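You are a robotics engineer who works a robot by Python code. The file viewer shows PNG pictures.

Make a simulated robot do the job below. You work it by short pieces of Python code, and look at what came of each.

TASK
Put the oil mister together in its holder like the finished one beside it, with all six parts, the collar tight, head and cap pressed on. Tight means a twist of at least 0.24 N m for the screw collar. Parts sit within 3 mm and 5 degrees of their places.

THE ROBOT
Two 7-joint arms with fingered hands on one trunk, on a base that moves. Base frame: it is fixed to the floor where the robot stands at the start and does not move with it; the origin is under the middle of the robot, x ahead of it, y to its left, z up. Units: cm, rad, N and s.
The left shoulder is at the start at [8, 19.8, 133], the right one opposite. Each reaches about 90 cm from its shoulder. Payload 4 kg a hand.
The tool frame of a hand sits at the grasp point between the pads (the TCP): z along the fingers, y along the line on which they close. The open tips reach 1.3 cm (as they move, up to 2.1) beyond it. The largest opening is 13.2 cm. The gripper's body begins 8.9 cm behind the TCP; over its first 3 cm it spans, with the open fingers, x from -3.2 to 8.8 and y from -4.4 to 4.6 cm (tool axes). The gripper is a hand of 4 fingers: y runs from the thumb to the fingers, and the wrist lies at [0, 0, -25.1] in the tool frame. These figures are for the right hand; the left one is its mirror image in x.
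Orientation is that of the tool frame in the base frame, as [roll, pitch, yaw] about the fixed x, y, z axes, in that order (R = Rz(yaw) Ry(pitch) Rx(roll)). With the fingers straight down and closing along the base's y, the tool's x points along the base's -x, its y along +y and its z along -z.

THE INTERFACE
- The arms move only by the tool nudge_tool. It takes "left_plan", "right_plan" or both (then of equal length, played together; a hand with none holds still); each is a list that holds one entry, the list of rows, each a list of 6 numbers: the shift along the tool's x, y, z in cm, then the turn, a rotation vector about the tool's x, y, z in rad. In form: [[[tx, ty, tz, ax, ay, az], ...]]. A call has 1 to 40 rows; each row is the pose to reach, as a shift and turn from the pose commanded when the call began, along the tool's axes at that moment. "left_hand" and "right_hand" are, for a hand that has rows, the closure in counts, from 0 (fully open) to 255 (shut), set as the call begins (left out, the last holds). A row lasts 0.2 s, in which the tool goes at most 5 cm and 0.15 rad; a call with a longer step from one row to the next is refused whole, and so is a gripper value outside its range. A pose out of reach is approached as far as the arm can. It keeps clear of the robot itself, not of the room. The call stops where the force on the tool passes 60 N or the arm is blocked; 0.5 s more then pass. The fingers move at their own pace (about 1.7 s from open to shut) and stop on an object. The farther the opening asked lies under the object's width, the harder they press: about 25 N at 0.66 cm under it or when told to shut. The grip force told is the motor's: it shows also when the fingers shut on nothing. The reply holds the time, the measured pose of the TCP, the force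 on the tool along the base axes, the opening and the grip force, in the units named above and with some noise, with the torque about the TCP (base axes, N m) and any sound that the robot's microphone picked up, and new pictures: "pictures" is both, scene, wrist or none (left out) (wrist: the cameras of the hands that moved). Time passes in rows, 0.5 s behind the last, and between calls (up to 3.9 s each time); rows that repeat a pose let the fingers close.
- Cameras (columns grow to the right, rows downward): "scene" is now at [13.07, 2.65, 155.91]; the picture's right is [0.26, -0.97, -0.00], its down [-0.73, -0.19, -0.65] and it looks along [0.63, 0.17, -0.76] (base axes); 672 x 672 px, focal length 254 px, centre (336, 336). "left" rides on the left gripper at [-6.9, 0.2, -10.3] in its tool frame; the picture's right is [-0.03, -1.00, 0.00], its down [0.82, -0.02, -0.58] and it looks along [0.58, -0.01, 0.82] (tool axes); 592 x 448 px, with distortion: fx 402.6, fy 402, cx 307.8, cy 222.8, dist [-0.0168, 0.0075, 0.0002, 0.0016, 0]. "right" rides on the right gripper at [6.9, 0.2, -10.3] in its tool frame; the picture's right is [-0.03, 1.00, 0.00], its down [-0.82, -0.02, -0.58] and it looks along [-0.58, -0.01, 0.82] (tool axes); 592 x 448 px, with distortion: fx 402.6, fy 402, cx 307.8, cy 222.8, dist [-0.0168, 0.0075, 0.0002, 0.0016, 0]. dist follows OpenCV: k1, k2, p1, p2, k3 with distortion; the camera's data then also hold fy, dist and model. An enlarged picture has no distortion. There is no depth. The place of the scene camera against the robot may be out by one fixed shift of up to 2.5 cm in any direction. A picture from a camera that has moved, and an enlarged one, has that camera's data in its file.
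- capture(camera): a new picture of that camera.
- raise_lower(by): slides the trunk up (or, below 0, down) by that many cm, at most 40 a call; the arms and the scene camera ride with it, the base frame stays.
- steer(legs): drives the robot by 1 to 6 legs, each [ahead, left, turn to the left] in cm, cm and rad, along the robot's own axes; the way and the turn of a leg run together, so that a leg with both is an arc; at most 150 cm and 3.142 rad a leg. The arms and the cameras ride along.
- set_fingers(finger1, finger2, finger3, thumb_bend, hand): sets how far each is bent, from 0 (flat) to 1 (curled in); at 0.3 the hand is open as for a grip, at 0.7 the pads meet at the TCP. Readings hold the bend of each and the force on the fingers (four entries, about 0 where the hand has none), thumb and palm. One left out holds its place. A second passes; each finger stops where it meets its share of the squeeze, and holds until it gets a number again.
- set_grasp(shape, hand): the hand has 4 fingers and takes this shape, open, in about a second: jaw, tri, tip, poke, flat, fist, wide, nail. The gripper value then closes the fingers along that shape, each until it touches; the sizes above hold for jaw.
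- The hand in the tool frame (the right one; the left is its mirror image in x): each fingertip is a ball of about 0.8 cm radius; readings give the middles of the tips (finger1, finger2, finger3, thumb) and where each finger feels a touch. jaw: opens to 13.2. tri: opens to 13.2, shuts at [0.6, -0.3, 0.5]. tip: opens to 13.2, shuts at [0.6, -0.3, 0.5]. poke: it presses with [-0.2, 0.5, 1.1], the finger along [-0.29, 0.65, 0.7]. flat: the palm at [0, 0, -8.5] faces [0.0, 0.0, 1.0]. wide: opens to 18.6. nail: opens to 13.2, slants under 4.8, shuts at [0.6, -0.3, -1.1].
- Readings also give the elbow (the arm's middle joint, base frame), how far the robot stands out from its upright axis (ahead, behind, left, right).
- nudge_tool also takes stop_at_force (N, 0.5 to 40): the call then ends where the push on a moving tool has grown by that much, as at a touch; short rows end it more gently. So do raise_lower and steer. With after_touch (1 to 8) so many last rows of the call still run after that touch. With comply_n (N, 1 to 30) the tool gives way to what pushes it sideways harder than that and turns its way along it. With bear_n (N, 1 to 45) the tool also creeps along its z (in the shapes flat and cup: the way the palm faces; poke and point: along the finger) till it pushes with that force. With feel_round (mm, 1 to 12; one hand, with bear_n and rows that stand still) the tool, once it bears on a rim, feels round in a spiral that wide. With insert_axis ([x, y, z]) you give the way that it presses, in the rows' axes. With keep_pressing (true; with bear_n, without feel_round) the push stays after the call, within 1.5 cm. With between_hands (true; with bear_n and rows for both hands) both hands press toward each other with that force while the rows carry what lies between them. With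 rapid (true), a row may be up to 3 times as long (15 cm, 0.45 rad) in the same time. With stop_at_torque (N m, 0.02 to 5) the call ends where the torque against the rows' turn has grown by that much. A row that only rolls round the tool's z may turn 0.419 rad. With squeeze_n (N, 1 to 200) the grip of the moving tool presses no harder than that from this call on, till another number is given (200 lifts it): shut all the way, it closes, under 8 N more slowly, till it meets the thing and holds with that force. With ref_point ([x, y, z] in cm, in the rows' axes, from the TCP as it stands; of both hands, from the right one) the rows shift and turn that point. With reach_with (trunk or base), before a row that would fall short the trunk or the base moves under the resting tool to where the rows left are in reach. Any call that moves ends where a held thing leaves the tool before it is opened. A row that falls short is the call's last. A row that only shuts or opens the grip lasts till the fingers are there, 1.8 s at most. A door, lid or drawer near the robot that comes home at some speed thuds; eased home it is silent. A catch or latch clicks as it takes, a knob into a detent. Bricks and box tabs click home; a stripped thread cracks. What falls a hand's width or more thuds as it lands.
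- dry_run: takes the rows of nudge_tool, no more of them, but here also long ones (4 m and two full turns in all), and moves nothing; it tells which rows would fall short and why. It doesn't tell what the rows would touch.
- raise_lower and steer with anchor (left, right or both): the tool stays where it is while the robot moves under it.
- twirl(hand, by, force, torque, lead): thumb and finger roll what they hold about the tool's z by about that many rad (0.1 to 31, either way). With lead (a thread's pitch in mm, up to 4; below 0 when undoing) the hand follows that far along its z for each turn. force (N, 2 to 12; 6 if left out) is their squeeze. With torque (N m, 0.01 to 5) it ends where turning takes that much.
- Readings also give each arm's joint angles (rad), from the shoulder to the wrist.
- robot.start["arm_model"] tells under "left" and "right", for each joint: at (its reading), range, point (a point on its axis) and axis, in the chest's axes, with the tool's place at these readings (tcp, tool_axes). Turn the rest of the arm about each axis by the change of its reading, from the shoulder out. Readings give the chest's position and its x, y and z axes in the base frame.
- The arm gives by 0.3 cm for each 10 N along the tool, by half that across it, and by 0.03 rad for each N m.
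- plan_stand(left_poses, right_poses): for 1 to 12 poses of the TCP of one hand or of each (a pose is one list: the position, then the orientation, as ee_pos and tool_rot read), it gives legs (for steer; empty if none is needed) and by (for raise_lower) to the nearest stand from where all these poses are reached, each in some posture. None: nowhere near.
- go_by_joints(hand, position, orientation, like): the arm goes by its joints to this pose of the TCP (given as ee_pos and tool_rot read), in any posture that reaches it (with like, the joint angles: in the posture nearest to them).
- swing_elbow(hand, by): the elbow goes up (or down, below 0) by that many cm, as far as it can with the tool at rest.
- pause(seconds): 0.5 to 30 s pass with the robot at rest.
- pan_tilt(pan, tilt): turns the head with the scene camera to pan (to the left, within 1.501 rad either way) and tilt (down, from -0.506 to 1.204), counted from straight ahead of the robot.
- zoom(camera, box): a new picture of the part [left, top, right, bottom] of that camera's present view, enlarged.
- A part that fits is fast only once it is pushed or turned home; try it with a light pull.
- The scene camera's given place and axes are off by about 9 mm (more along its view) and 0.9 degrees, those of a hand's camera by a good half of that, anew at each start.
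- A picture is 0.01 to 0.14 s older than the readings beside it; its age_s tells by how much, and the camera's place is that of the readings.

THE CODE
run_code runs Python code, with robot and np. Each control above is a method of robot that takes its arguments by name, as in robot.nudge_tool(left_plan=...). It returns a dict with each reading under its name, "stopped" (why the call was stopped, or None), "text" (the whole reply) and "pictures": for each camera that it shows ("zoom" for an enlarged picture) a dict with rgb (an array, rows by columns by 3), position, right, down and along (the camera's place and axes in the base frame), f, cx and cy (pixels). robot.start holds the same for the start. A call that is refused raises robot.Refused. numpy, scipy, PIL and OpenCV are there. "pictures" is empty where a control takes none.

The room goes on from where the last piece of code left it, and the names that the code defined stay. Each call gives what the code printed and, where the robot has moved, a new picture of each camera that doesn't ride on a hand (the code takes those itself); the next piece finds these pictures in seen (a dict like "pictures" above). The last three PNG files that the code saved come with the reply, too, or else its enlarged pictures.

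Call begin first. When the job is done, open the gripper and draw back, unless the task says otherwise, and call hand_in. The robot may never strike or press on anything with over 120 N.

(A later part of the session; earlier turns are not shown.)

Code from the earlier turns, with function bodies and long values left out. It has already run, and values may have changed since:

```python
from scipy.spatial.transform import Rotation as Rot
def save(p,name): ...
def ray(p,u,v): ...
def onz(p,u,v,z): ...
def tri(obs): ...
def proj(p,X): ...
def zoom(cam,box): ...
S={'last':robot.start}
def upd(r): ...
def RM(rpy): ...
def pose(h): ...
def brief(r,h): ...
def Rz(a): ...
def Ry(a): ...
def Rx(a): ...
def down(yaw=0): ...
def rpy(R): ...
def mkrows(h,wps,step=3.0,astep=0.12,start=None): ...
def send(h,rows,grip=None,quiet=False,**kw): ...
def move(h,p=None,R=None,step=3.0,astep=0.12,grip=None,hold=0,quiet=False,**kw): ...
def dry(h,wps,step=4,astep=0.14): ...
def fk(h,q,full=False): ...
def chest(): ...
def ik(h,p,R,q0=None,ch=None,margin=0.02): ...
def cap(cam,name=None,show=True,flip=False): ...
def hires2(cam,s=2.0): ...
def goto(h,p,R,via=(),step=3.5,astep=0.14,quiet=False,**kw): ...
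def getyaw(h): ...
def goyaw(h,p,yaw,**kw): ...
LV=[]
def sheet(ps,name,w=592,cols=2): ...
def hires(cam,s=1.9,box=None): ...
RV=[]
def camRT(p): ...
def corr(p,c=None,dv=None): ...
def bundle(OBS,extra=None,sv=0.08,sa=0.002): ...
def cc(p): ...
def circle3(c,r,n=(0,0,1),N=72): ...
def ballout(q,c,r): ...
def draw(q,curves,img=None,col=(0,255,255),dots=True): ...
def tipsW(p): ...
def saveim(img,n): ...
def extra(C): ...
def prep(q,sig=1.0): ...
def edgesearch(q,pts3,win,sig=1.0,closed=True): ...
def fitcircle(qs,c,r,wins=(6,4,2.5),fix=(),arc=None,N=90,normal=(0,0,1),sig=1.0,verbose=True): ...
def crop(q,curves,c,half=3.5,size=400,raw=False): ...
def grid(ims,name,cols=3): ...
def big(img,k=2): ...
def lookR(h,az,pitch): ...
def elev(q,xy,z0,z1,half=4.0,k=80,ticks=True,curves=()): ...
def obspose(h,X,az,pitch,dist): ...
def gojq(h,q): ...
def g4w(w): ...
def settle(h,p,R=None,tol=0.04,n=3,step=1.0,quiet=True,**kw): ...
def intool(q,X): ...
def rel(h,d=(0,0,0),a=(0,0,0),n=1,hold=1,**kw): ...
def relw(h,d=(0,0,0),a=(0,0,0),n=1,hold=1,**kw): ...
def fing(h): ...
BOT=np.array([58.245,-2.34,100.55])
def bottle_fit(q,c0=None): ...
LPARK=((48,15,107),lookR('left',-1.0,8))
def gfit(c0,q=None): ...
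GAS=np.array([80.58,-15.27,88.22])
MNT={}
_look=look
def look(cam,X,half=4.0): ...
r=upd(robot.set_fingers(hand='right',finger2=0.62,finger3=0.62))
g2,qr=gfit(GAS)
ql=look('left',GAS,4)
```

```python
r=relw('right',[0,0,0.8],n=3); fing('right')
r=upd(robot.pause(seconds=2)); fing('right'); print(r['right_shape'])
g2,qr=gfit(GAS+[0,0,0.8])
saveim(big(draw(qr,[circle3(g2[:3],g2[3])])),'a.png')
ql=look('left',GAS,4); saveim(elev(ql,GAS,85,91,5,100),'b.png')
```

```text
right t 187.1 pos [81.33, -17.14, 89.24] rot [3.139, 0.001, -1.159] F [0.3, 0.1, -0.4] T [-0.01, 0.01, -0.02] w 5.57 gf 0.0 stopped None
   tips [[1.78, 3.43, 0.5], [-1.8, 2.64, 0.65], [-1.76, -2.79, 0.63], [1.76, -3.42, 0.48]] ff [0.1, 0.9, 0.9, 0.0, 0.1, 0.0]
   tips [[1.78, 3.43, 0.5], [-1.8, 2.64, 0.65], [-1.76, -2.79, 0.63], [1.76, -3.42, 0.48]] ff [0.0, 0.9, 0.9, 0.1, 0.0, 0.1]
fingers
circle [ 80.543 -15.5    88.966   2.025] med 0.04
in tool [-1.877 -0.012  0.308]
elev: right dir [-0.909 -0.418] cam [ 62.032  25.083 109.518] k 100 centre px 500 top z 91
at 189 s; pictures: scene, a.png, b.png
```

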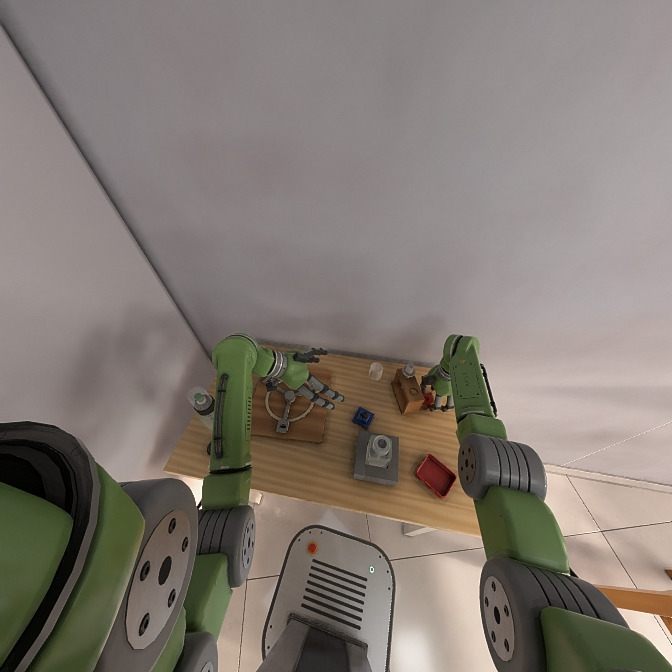

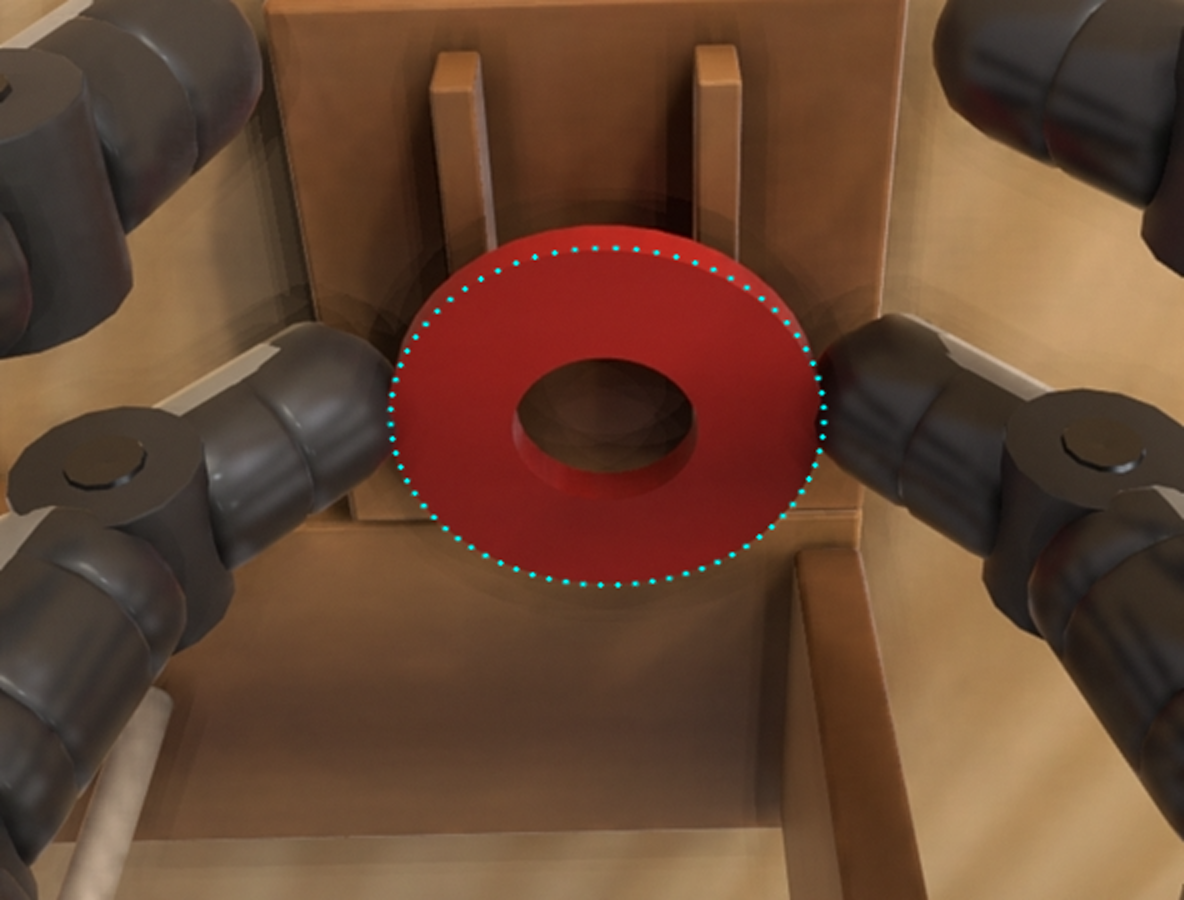

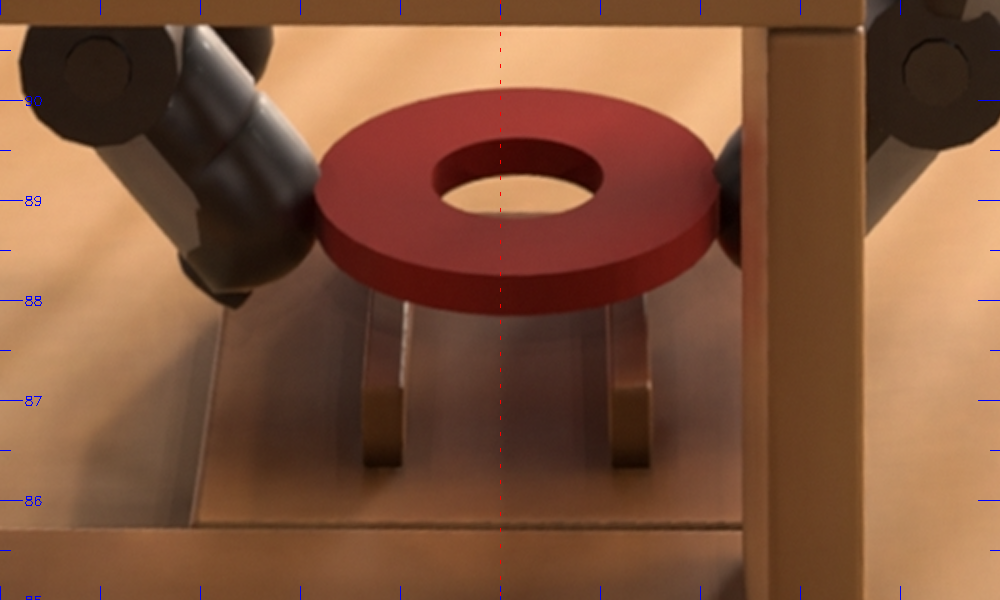

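```python
r=upd(robot.set_fingers(hand='right',finger2=0.64,finger3=0.64)); brief(r,'right'); fing('right'); print(r['right_bend'])
r=upd(robot.pause(seconds=1.5)); fing('right')
g2,qr=gfit(GAS+[0,0,0.8])
saveim(big(draw(qr,[circle3(g2[:3],g2[3])])),'a.png')
```

```text
right t 190.0 pos [81.35, -17.09, 89.48] rot [3.139, 0.001, -1.159] F [0.2, -1.2, -0.3] T [0.02, -0.02, 0.0] w 5.57 gf 1.5 stopped None
   tips [[1.78, 3.43, 0.5], [-1.8, 2.58, 0.68], [-1.81, -2.71, 0.69], [1.76, -3.42, 0.48]] ff [0.0, 1.7, 1.7, 0.0, 0.0, 0.0]
[0.54, 0.59, 0.58, 0.53]
   tips [[1.78, 3.43, 0.5], [-1.8, 2.58, 0.68], [-1.81, -2.71, 0.69], [1.76, -3.42, 0.48]] ff [0.0, 1.7, 1.8, 0.0, 0.1, 0.1]
circle [ 80.527 -15.491  88.856   2.025] med 0.03
in tool [-1.891 -0.001  0.409]
at 192 s; pictures: scene, a.png
```

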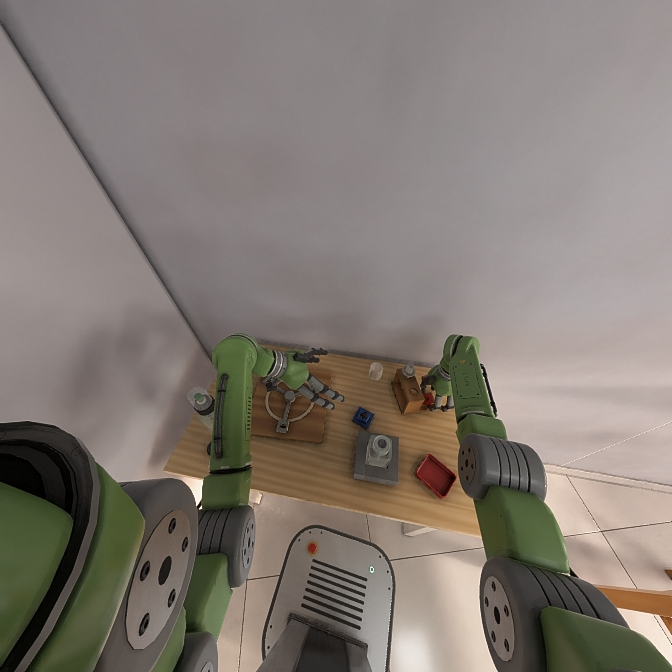

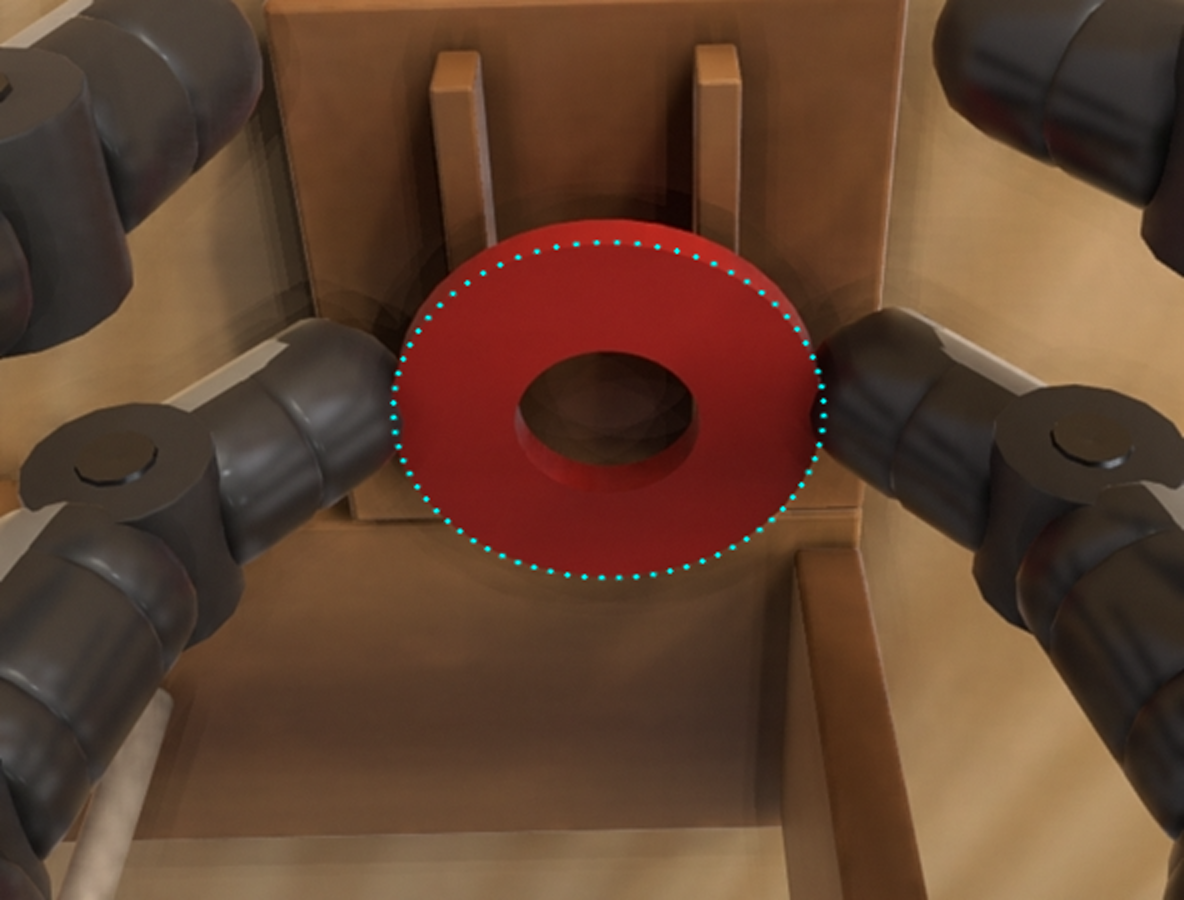

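```python
p_,R_=pose('right')
r=relw('right',R_[:,0]*0.8+[0,0,4],n=5,stop_at_force=4)
r=relw('right',R_[:,0]*1+[0,0,13],n=10,stop_at_force=4); fing('right')
r=upd(robot.steer(legs=[[-21,0,0]])); brief(r,'right'); fing('right'); print(r['robot x, y, heading'])
r=upd(robot.pause(seconds=1.0))
Rt=down(0.55); GT=np.array([-1.88,0,0.41])
r=goto('right',BOT+[0,0,4.5]-Rt@GT,Rt,step=1.5,astep=0.08); fing('right')
po,Ro=obspose('left',BOT+[0,0,1.0],-1.02,4,26)
r=goto('left',po,Ro)
upd(robot.pause(seconds=0.5))
ql=look('left',BOT+[0,0,2],4.5)
saveim(elev(ql,BOT,98,107,5,100),'b.png')
g2,qr=gfit(BOT+[0,0,4.5]); saveim(big(draw(qr,[circle3(g2[:3],g2[3])])),'a.png')
```

```text
right t 193.6 pos [81.69, -17.83, 93.3] rot [3.139, -0.003, -1.157] F [-0.4, -0.9, -0.5] T [-0.01, 0.02, -0.01] w 5.57 gf 1.8 stopped None
right t 199.2 pos [81.89, -18.97, 106.32] rot [3.141, -0.003, -1.157] F [-0.2, 0.2, 0.3] T [-0.03, 0.01, 0.0] w 5.57 gf 2.0 stopped None
   tips [[1.78, 3.43, 0.5], [-1.8, 2.58, 0.68], [-1.81, -2.71, 0.69], [1.76, -3.42, 0.48]] ff [0.1, 1.7, 1.7, 0.1, 0.0, 0.0]
right t 201.5 pos [60.62, -18.9, 106.28] rot [3.141, -0.003, -1.157] F [0.3, 0.5, -0.1] T [-0.02, 0.02, 0.01] w 5.57 gf 1.8 stopped None
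   tips [[1.78, 3.43, 0.5], [-1.8, 2.58, 0.68], [-1.81, -2.71, 0.69], [1.76, -3.42, 0.48]] ff [0.1, 1.7, 1.7, 0.0, 0.0, 0.0]
[-0.3, -0.15, 0.001]
right t 206.6 pos [56.65, -3.15, 105.6] rot [3.137, 0.004, -2.591] F [0.5, -0.4, 0.3] T [-0.01, 0.01, -0.02] w 5.57 gf 1.9 stopped None
   tips [[1.78, 3.43, 0.5], [-1.8, 2.58, 0.68], [-1.81, -2.71, 0.69], [1.76, -3.42, 0.48]] ff [0.1, 1.6, 1.6, 0.0, 0.1, 0.0]
left t 207.9 pos [51.19, 9.42, 102.21] rot [3.14, -0.889, -1.017] F [-1.0, -0.3, 0.4] T [-0.02, -0.03, 0.07] w 13.13 gf 0.1 stopped None
elev: right dir [-0.849 -0.528] cam [ 44.529  19.72  103.772] k 100 centre px 500 top z 107
circle [ 58.238  -2.151 105.117   2.025] med 0.01
in tool [-1.882 -0.002  0.405]
at 208 s; pictures: scene, b.png, a.png
```

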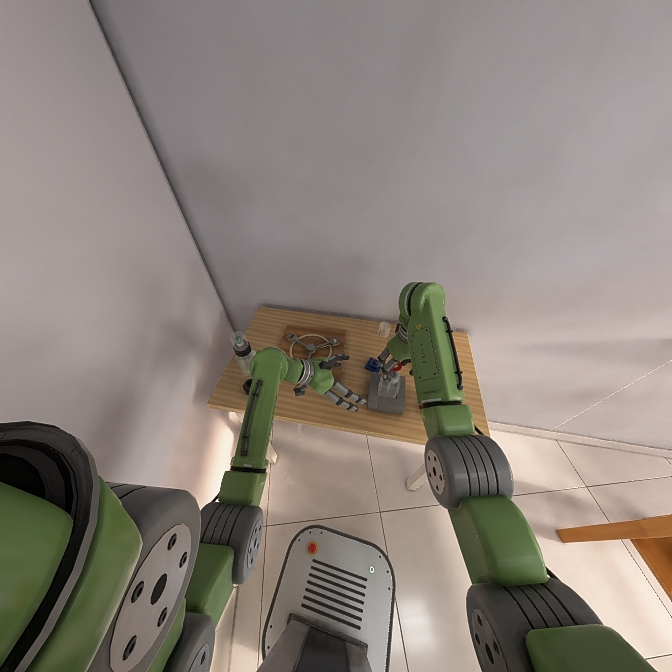

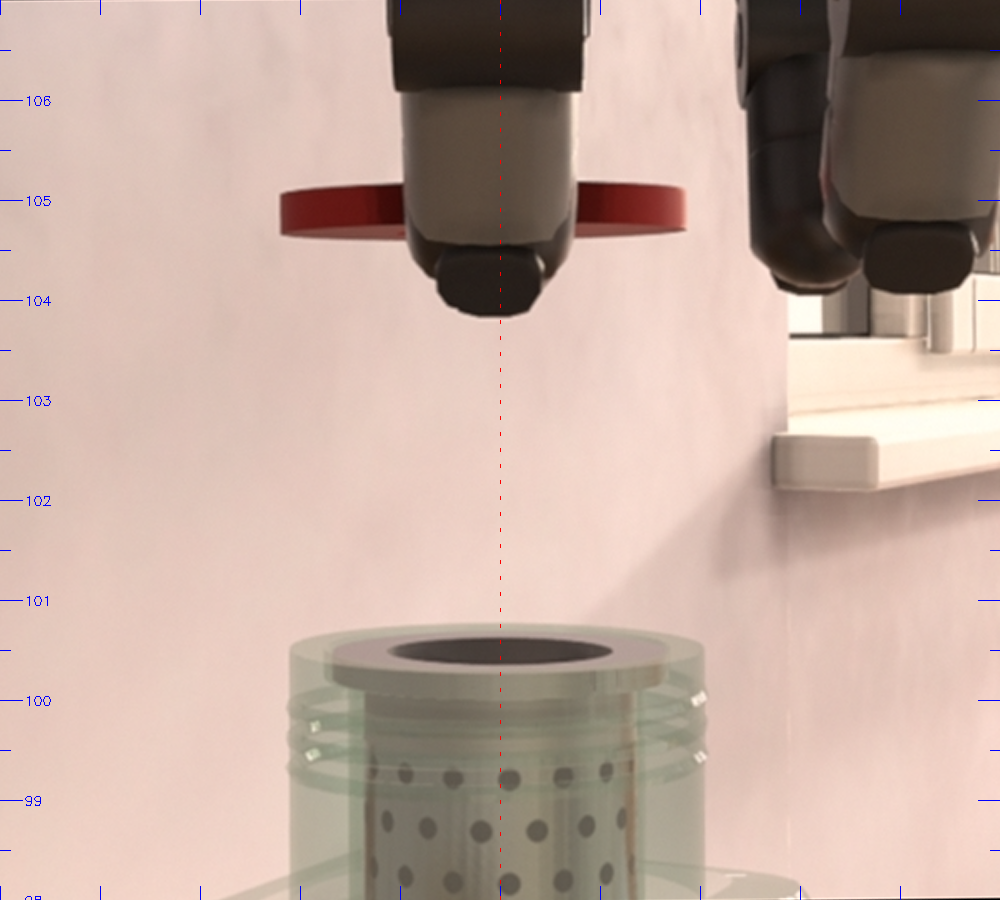

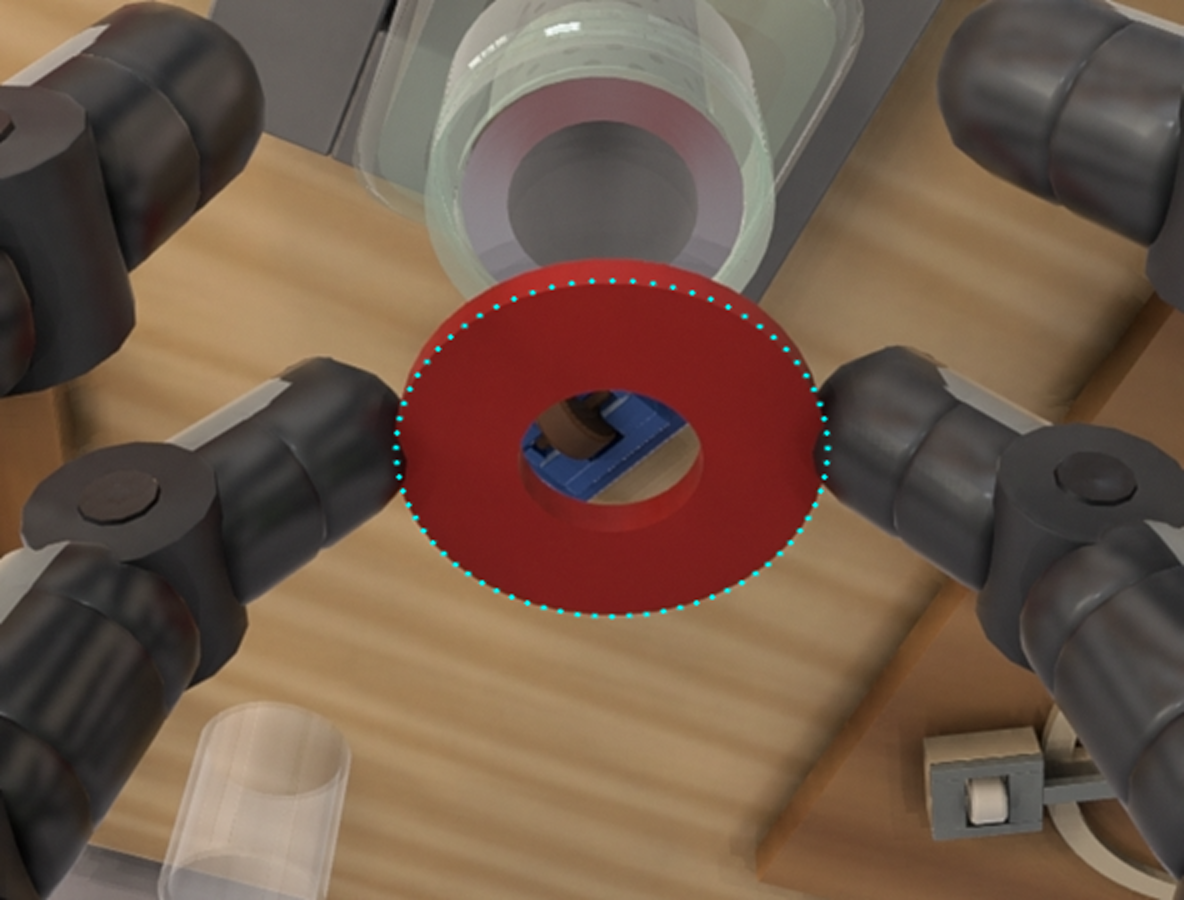

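```python
def mouth_fit(q,z=100.5,r=1.13,arc=(0,100)):
    return fitcircle([q],[BOT[0],BOT[1],z],r,fix=('r','z'),wins=(25,12,5,3),arc=arc,N=180)
b=mouth_fit(qr); bt=intool(qr,b); print('mouth in tool',bt)
r=rel('right',(0.14,bt[1],3.0),n=6,hold=2,stop_at_force=3); fing('right')
ql=look('left',BOT+[0,0,0.5],3)
saveim(elev(ql,BOT,98.5,103.5,3.5,140),'b.png')
g2,qr=gfit(BOT+[0,0,1.5])
b=fitcircle([qr],[BOT[0],BOT[1],98.0],2.08,fix=('r','z'),wins=(25,12,5,3),arc=(0,70),N=180); print('neck base in tool',intool(qr,b))
saveim(big(draw(qr,[circle3(g2[:3],g2[3]),circle3(b[:3],b[3])])),'a.png')
```

```text
circle [ 58.176  -2.309 100.5     1.13 ] med 0.0
mouth in tool [-1.733 -0.124  5.021]
right t 210.1 pos [56.67, -3.42, 102.4] rot [3.137, 0.0, -2.591] F [0.3, 0.2, 0.0] T [0.03, 0.02, -0.02] w 5.57 gf 2.2 stopped None
   tips [[1.78, 3.43, 0.5], [-1.8, 2.58, 0.68], [-1.81, -2.71, 0.69], [1.76, -3.42, 0.48]] ff [0.0, 1.6, 1.7, 0.1, 0.0, 0.1]
elev: right dir [-0.849 -0.528] cam [ 44.519  19.72  103.772] k 140 centre px 490.0 top z 103.5
circle [ 58.292  -2.361 102.12    2.025] med 0.01
in tool [-1.87  -0.005  0.393]
circle [58.234 -2.34  98.     2.08 ] med 0.01
neck base in tool [-1.824  0.023  4.514]
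at 210 s; pictures: scene, b.png, a.png
```

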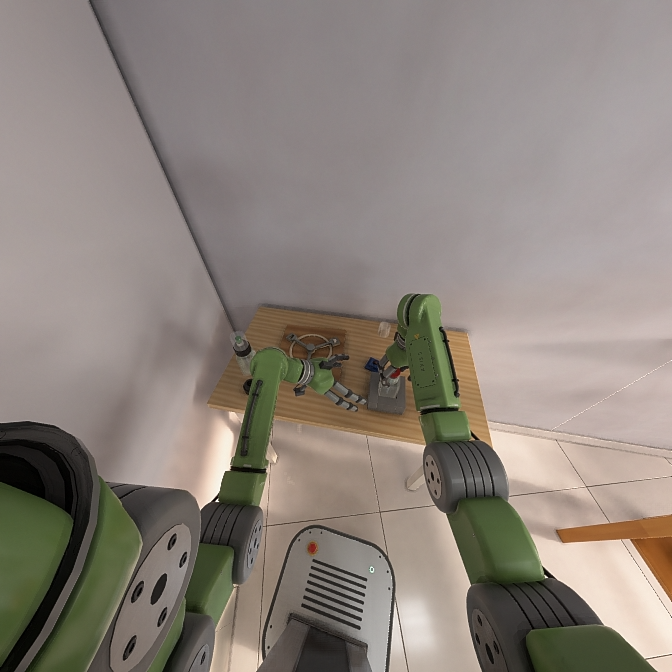

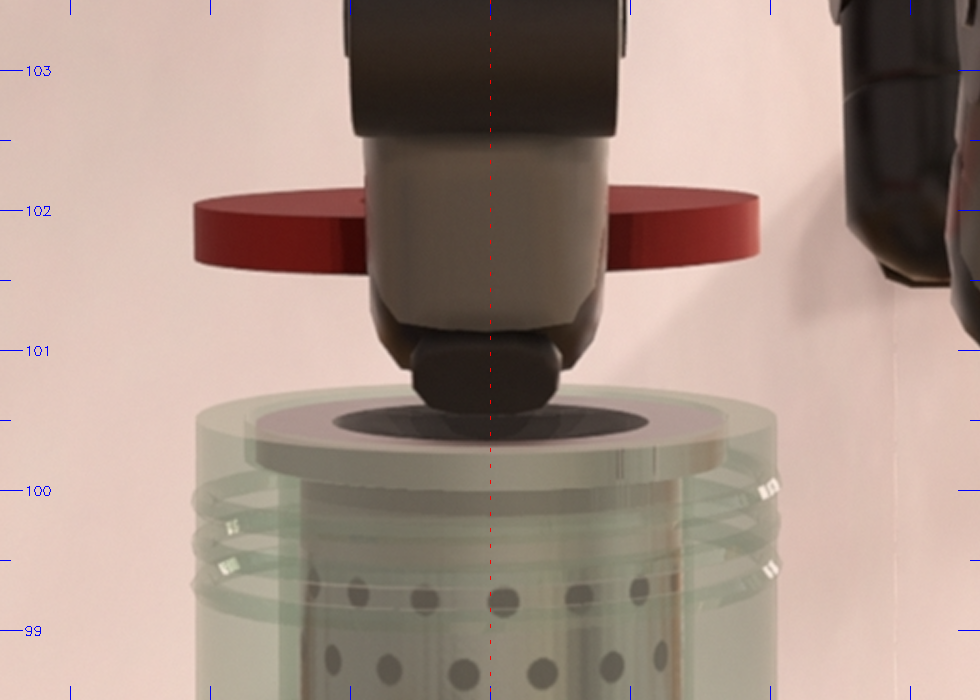

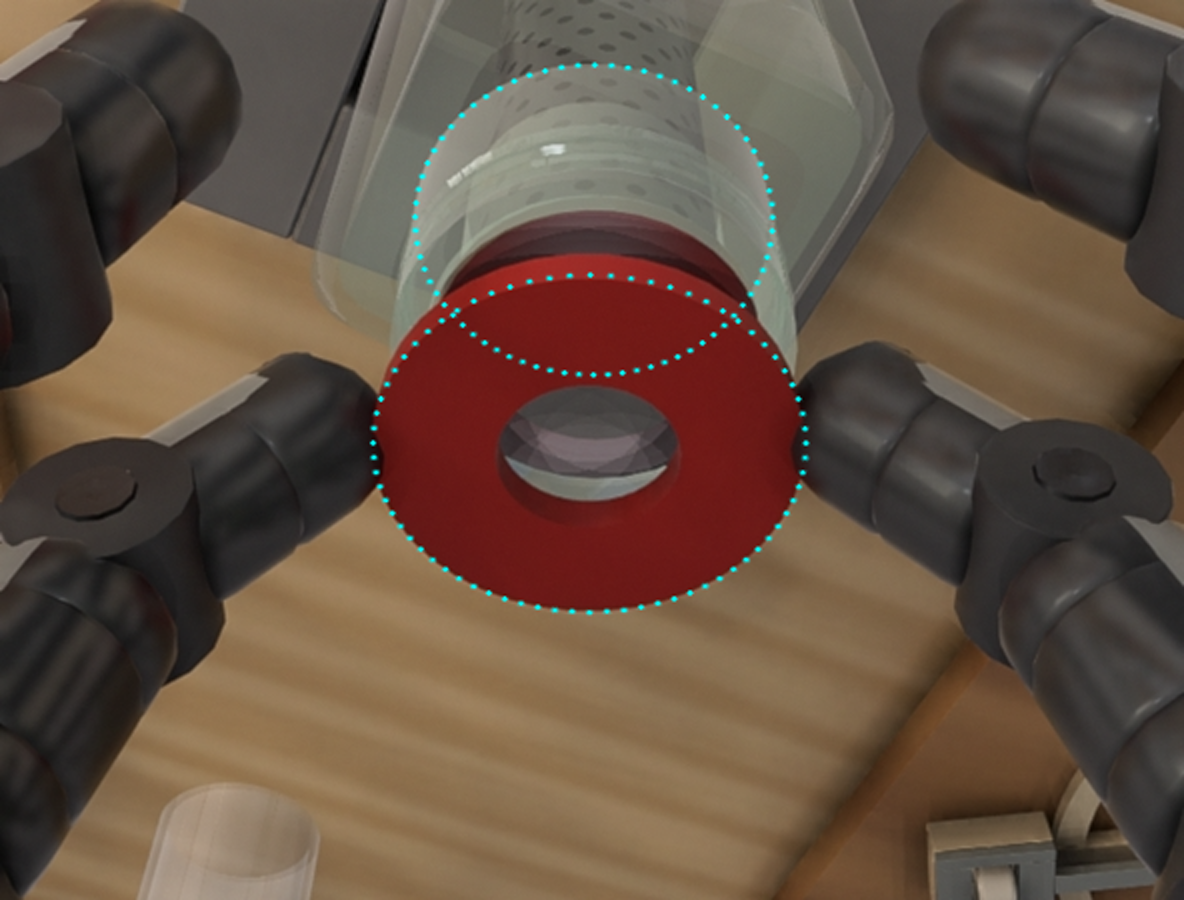

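```python
ims=[]
for d in [(0.06,0.02,0.65),(0,0,0.35)]:
    r=rel('right',d,n=3,hold=2,stop_at_force=4); fing('right')
    ql=look('left',BOT+[0,0,0.5],3)
    ims.append(elev(ql,BOT,99.3,102.5,3.5,140))
grid(ims,'b.png',1)
g2,qr=gfit(BOT+[0,0,0.5])
b=fitcircle([qr],[BOT[0],BOT[1],98.0],2.08,fix=('r','z'),wins=(25,12,5,3),arc=(0,70),N=180); print('neck base in tool',intool(qr,b))
saveim(big(draw(qr,[circle3(g2[:3],g2[3]),circle3(b[:3],b[3])])),'a.png')
```

```text
right t 211.3 pos [56.59, -3.19, 101.92] rot [3.139, 0.002, -2.591] F [-0.9, -0.1, 0.3] T [-0.03, 0.01, 0.02] w 5.57 gf 1.2 stopped None
   tips [[1.78, 3.43, 0.5], [-1.8, 2.58, 0.68], [-1.81, -2.71, 0.69], [1.76, -3.42, 0.48]] ff [0.1, 1.5, 1.6, 0.1, 0.1, 0.1]
elev: right dir [-0.849 -0.529] cam [ 44.509  19.72  103.772] k 140 centre px 490.0 top z 102.5
right t 212.5 pos [56.54, -3.33, 101.49] rot [3.139, 0.002, -2.591] F [-0.4, -0.5, 0.7] T [-0.01, 0.0, 0.02] w 5.57 gf 1.6 stopped None
   tips [[1.78, 3.43, 0.5], [-1.8, 2.58, 0.68], [-1.81, -2.71, 0.69], [1.76, -3.42, 0.48]] ff [0.1, 1.7, 1.7, 0.0, 0.1, 0.0]
elev: right dir [-0.849 -0.529] cam [ 44.509  19.72  103.772] k 140 centre px 490.0 top z 102.5
circle [ 58.273  -2.453 101.039   2.025] med 0.01
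in tool [-1.886 -0.008  0.407]
circle [58.269 -2.506 98.     2.08 ] med 0.01
neck base in tool [-1.848 -0.058  3.446]
at 213 s; pictures: scene, b.png, a.png
```

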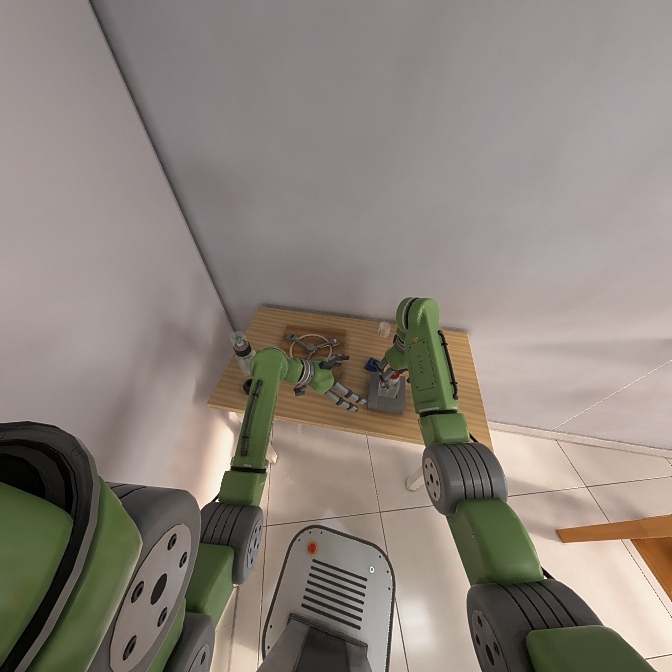

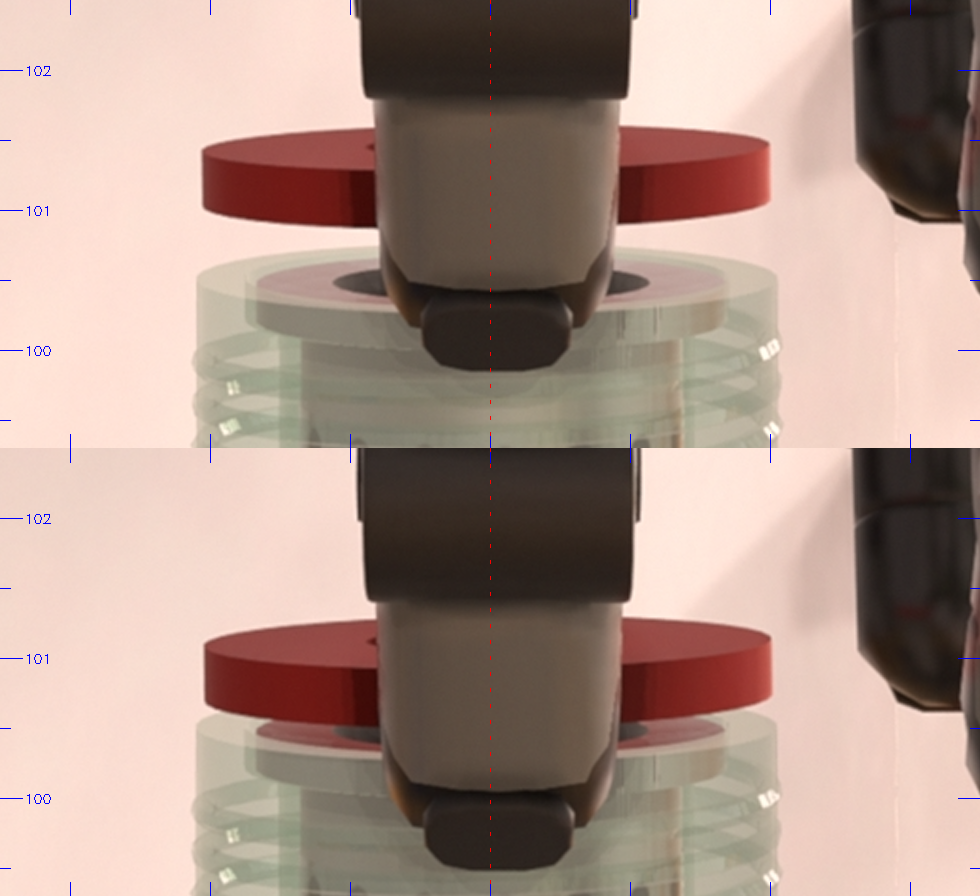

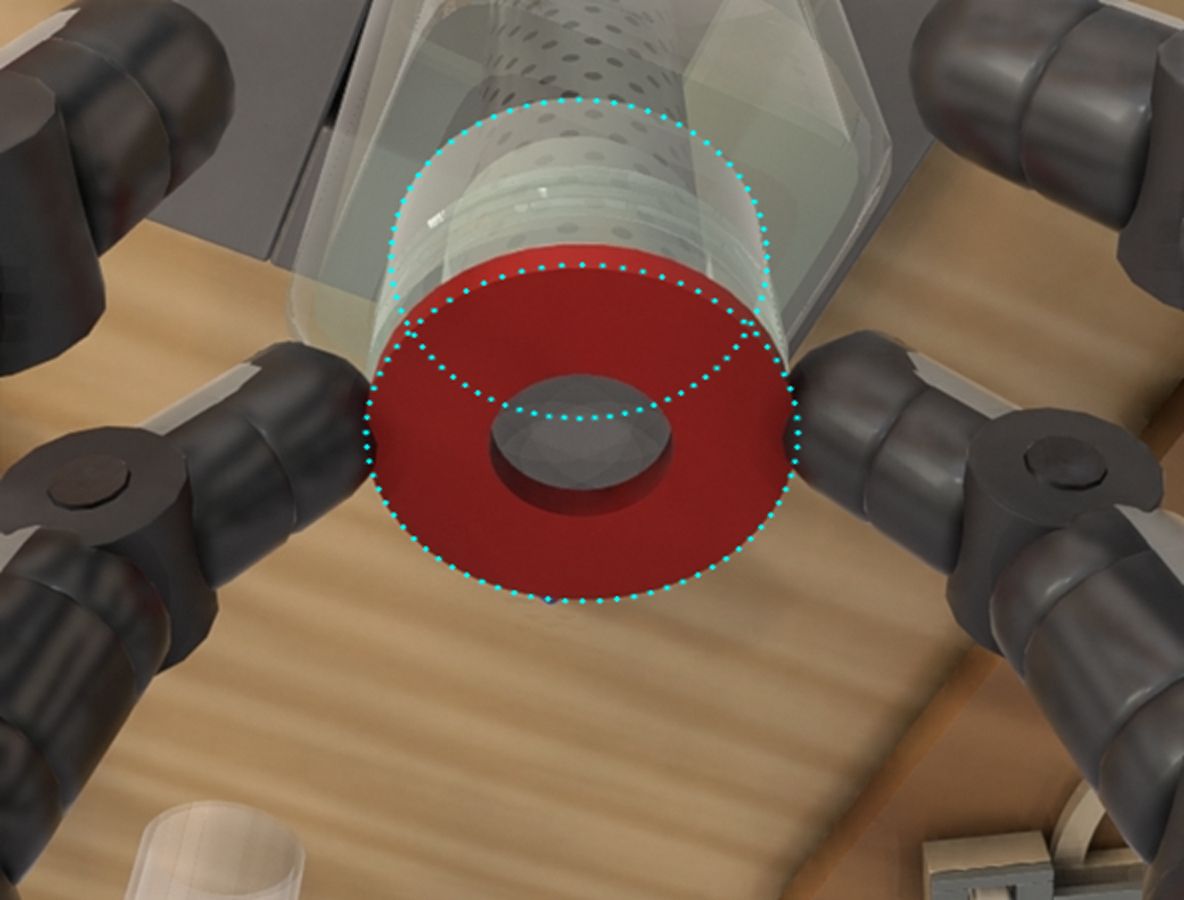

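```python
r=rel('right',(0,-0.04,0.18),n=2,hold=2,stop_at_force=4); fing('right')
ims=[]
ql=look('left',BOT+[0,0,0.5],3); ims.append(elev(ql,BOT,99.3,102.5,3.5,140))
r=upd(robot.set_fingers(hand='right',finger2=0.56,finger3=0.56)); fing('right')
r=upd(robot.set_fingers(hand='right',finger2=0.52,finger3=0.52)); fing('right')
r=relw('right',[0,0,3.5],n=5)
ql=look('left',BOT+[0,0,0.5],3); ims.append(elev(ql,BOT,99.3,102.5,3.5,140))
grid(ims,'b.png',1)
qr=look('right',BOT,3.5)
g2=fitcircle([qr],BOT+[0,0,0.38],2.025,fix=('r','z'),wins=(25,12,5,3),arc=(70,180))
b=fitcircle([qr],[BOT[0],BOT[1],98.0],2.08,fix=('r','z'),wins=(25,12,5,3),arc=(0,70),N=180)
saveim(big(draw(qr,[circle3(g2[:3],g2[3]),circle3(b[:3],b[3])])),'a.png')
```

```text
right t 213.5 pos [56.51, -3.34, 101.35] rot [3.137, 0.002, -2.591] F [-0.2, 0.9, 1.7] T [-0.01, 0.0, -0.03] w 5.57 gf 1.6 stopped None
   tips [[1.78, 3.43, 0.5], [-1.8, 2.58, 0.68], [-1.81, -2.71, 0.69], [1.76, -3.42, 0.48]] ff [0.0, 2.5, 1.6, 0.0, 0.0, 0.0]
elev: right dir [-0.849 -0.529] cam [ 44.499  19.73  103.782] k 140 centre px 490.0 top z 102.5
   tips [[1.78, 3.43, 0.5], [-1.78, 3.11, 0.57], [-1.78, -3.07, 0.58], [1.76, -3.42, 0.48]] ff [0.1, 0.0, 0.0, 0.0, 0.0, 0.0]
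   tips [[1.78, 3.43, 0.5], [-1.79, 3.64, 0.52], [-1.8, -3.61, 0.63], [1.76, -3.42, 0.48]] ff [0.0, 0.0, 0.0, 0.0, 0.1, 0.0]
right t 216.9 pos [56.57, -3.35, 104.77] rot [3.139, 0.002, -2.591] F [0.2, -0.2, 0.5] T [0.03, -0.01, 0.0] w 5.57 gf 0.1 stopped None
elev: right dir [-0.849 -0.528] cam [ 44.509  19.73  103.782] k 140 centre px 490.0 top z 102.5
circle [ 58.194  -2.367 100.93    2.025] med 0.04
circle [58.227 -2.392 98.     2.08 ] med 0.01
at 217 s; pictures: scene, b.png, a.png
```

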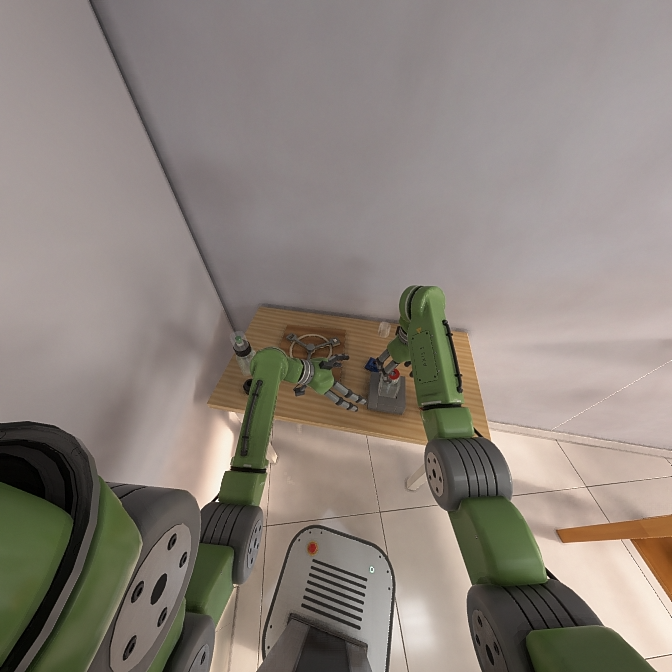

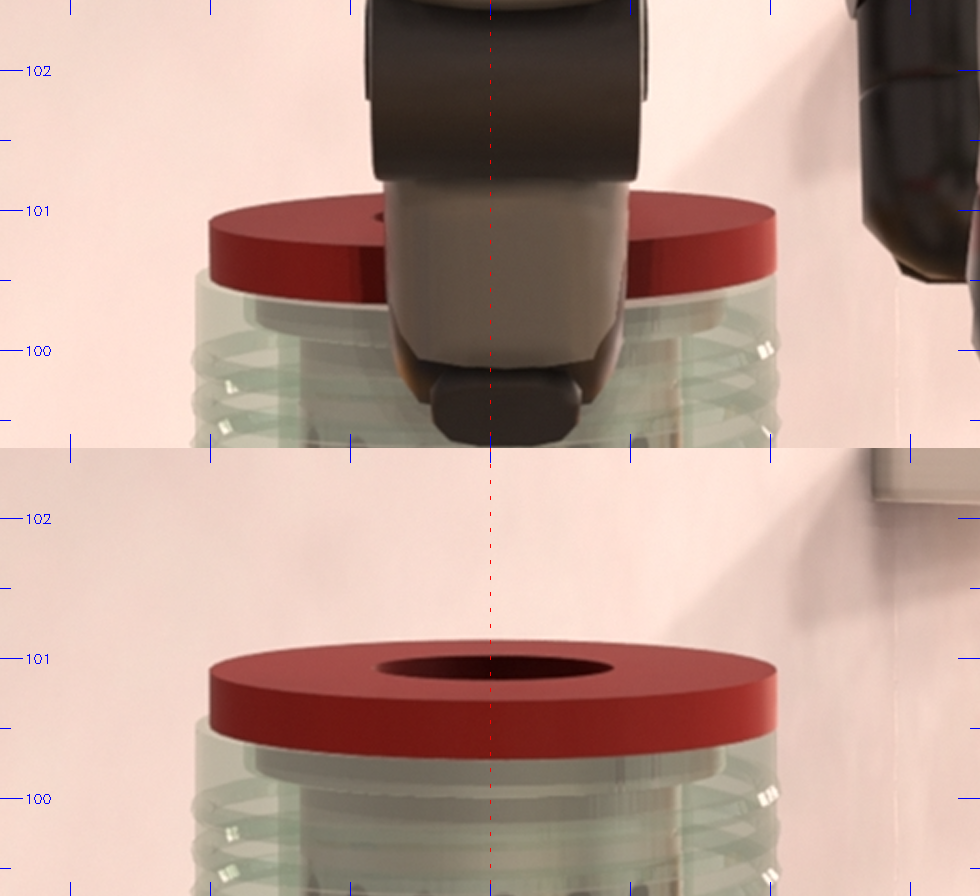

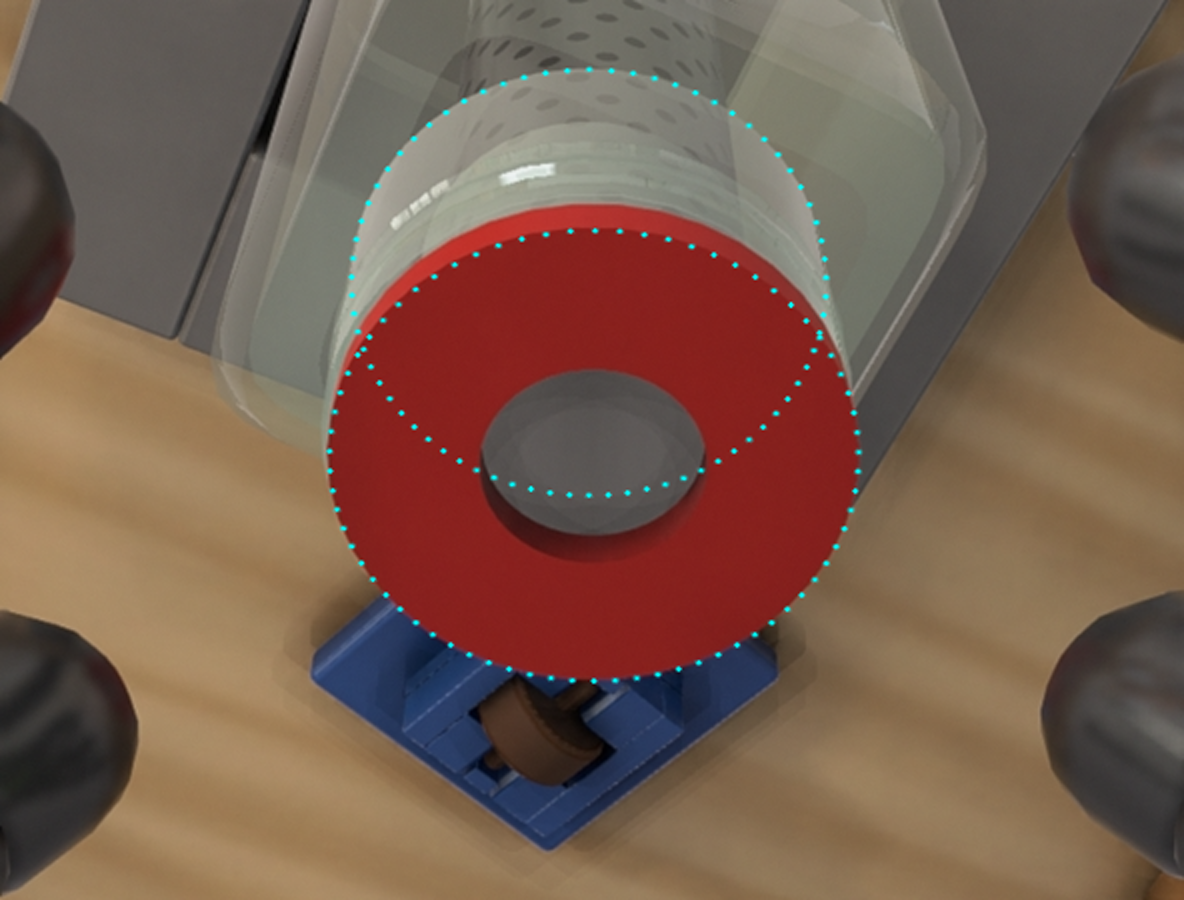

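```python
r=relw('right',[0,0,4],n=3)
r=upd(robot.set_grasp(shape='jaw',hand='right'))
r=goto('right',(59,-12,111),down(0.41),grip=g4w(5.2))
r=goto('left',*LPARK)
r=upd(robot.steer(legs=[[21,0,0]])); brief(r,'right'); print(r['robot x, y, heading'])
upd(robot.pause(seconds=1.0))
PUM=np.array([83.70,-7.42,97.88])
r=goto('right',PUM+[0,0,6.5],down(0.41),via=[(PUM+[0,0,11],None)],step=2)
po,Ro=obspose('left',PUM+[0,0,1],-1.1,4,28); print(po)
r=goto('left',po,Ro)
upd(robot.pause(seconds=0.5))
qr=look('right',PUM+[0,0,1],4.5); ql=look('left',PUM+[0,0,2],5.5)
f2=fitcircle([qr],PUM,2.04,fix=('r','z'),wins=(25,12,5,3),arc=(40,125)); print(intool(qr,f2))
saveim(big(draw(qr,[circle3(f2[:3],f2[3])])),'a.png')
saveim(elev(ql,PUM,95,106,5,80),'b.png')
```

```text
right t 218.4 pos [56.59, -3.4, 108.56] rot [3.139, 0.002, -2.591] F [-0.3, -0.1, 0.3] T [-0.02, 0.0, 0.01] w 5.57 gf 0.1 stopped None
right t 220.7 pos [58.9, -12.09, 111.28] rot [3.139, 0.0, -2.728] F [0.3, -0.5, -0.2] T [0.03, -0.06, 0.01] w 8.07 gf 0.0 stopped None
left t 222.5 pos [47.99, 14.89, 107.02] rot [-3.14, -0.827, -1.003] F [0.3, -0.3, -0.3] T [0.03, 0.01, -0.01] w 13.13 gf 0.0 stopped None
right t 224.2 pos [80.1, -11.92, 111.1] rot [3.14, -0.005, -2.727] F [0.5, -0.1, 0.4] T [-0.03, 0.02, 0.02] w 5.21 gf 0.1 stopped None
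[20.61, 0.05, 0.006]
right t 227.6 pos [83.93, -7.35, 104.25] rot [3.141, -0.001, -2.728] F [-0.5, -0.4, -0.1] T [-0.04, 0.0, 0.02] w 5.21 gf 0.0 stopped None
[76.809  6.56  99.713]
left t 228.9 pos [76.85, 6.49, 99.71] rot [3.134, -0.89, -1.094] F [0.3, -0.1, -0.5] T [0.0, -0.02, 0.01] w 13.13 gf 0.1 stopped None
circle [83.577 -7.446 97.88   2.04 ] med 0.65
[ 0.295 -0.009  6.297]
elev: right dir [-0.886 -0.464] cam [ 70.807  17.212 101.283] k 80 centre px 400 top z 106
at 229 s; pictures: scene, a.png, b.png
```

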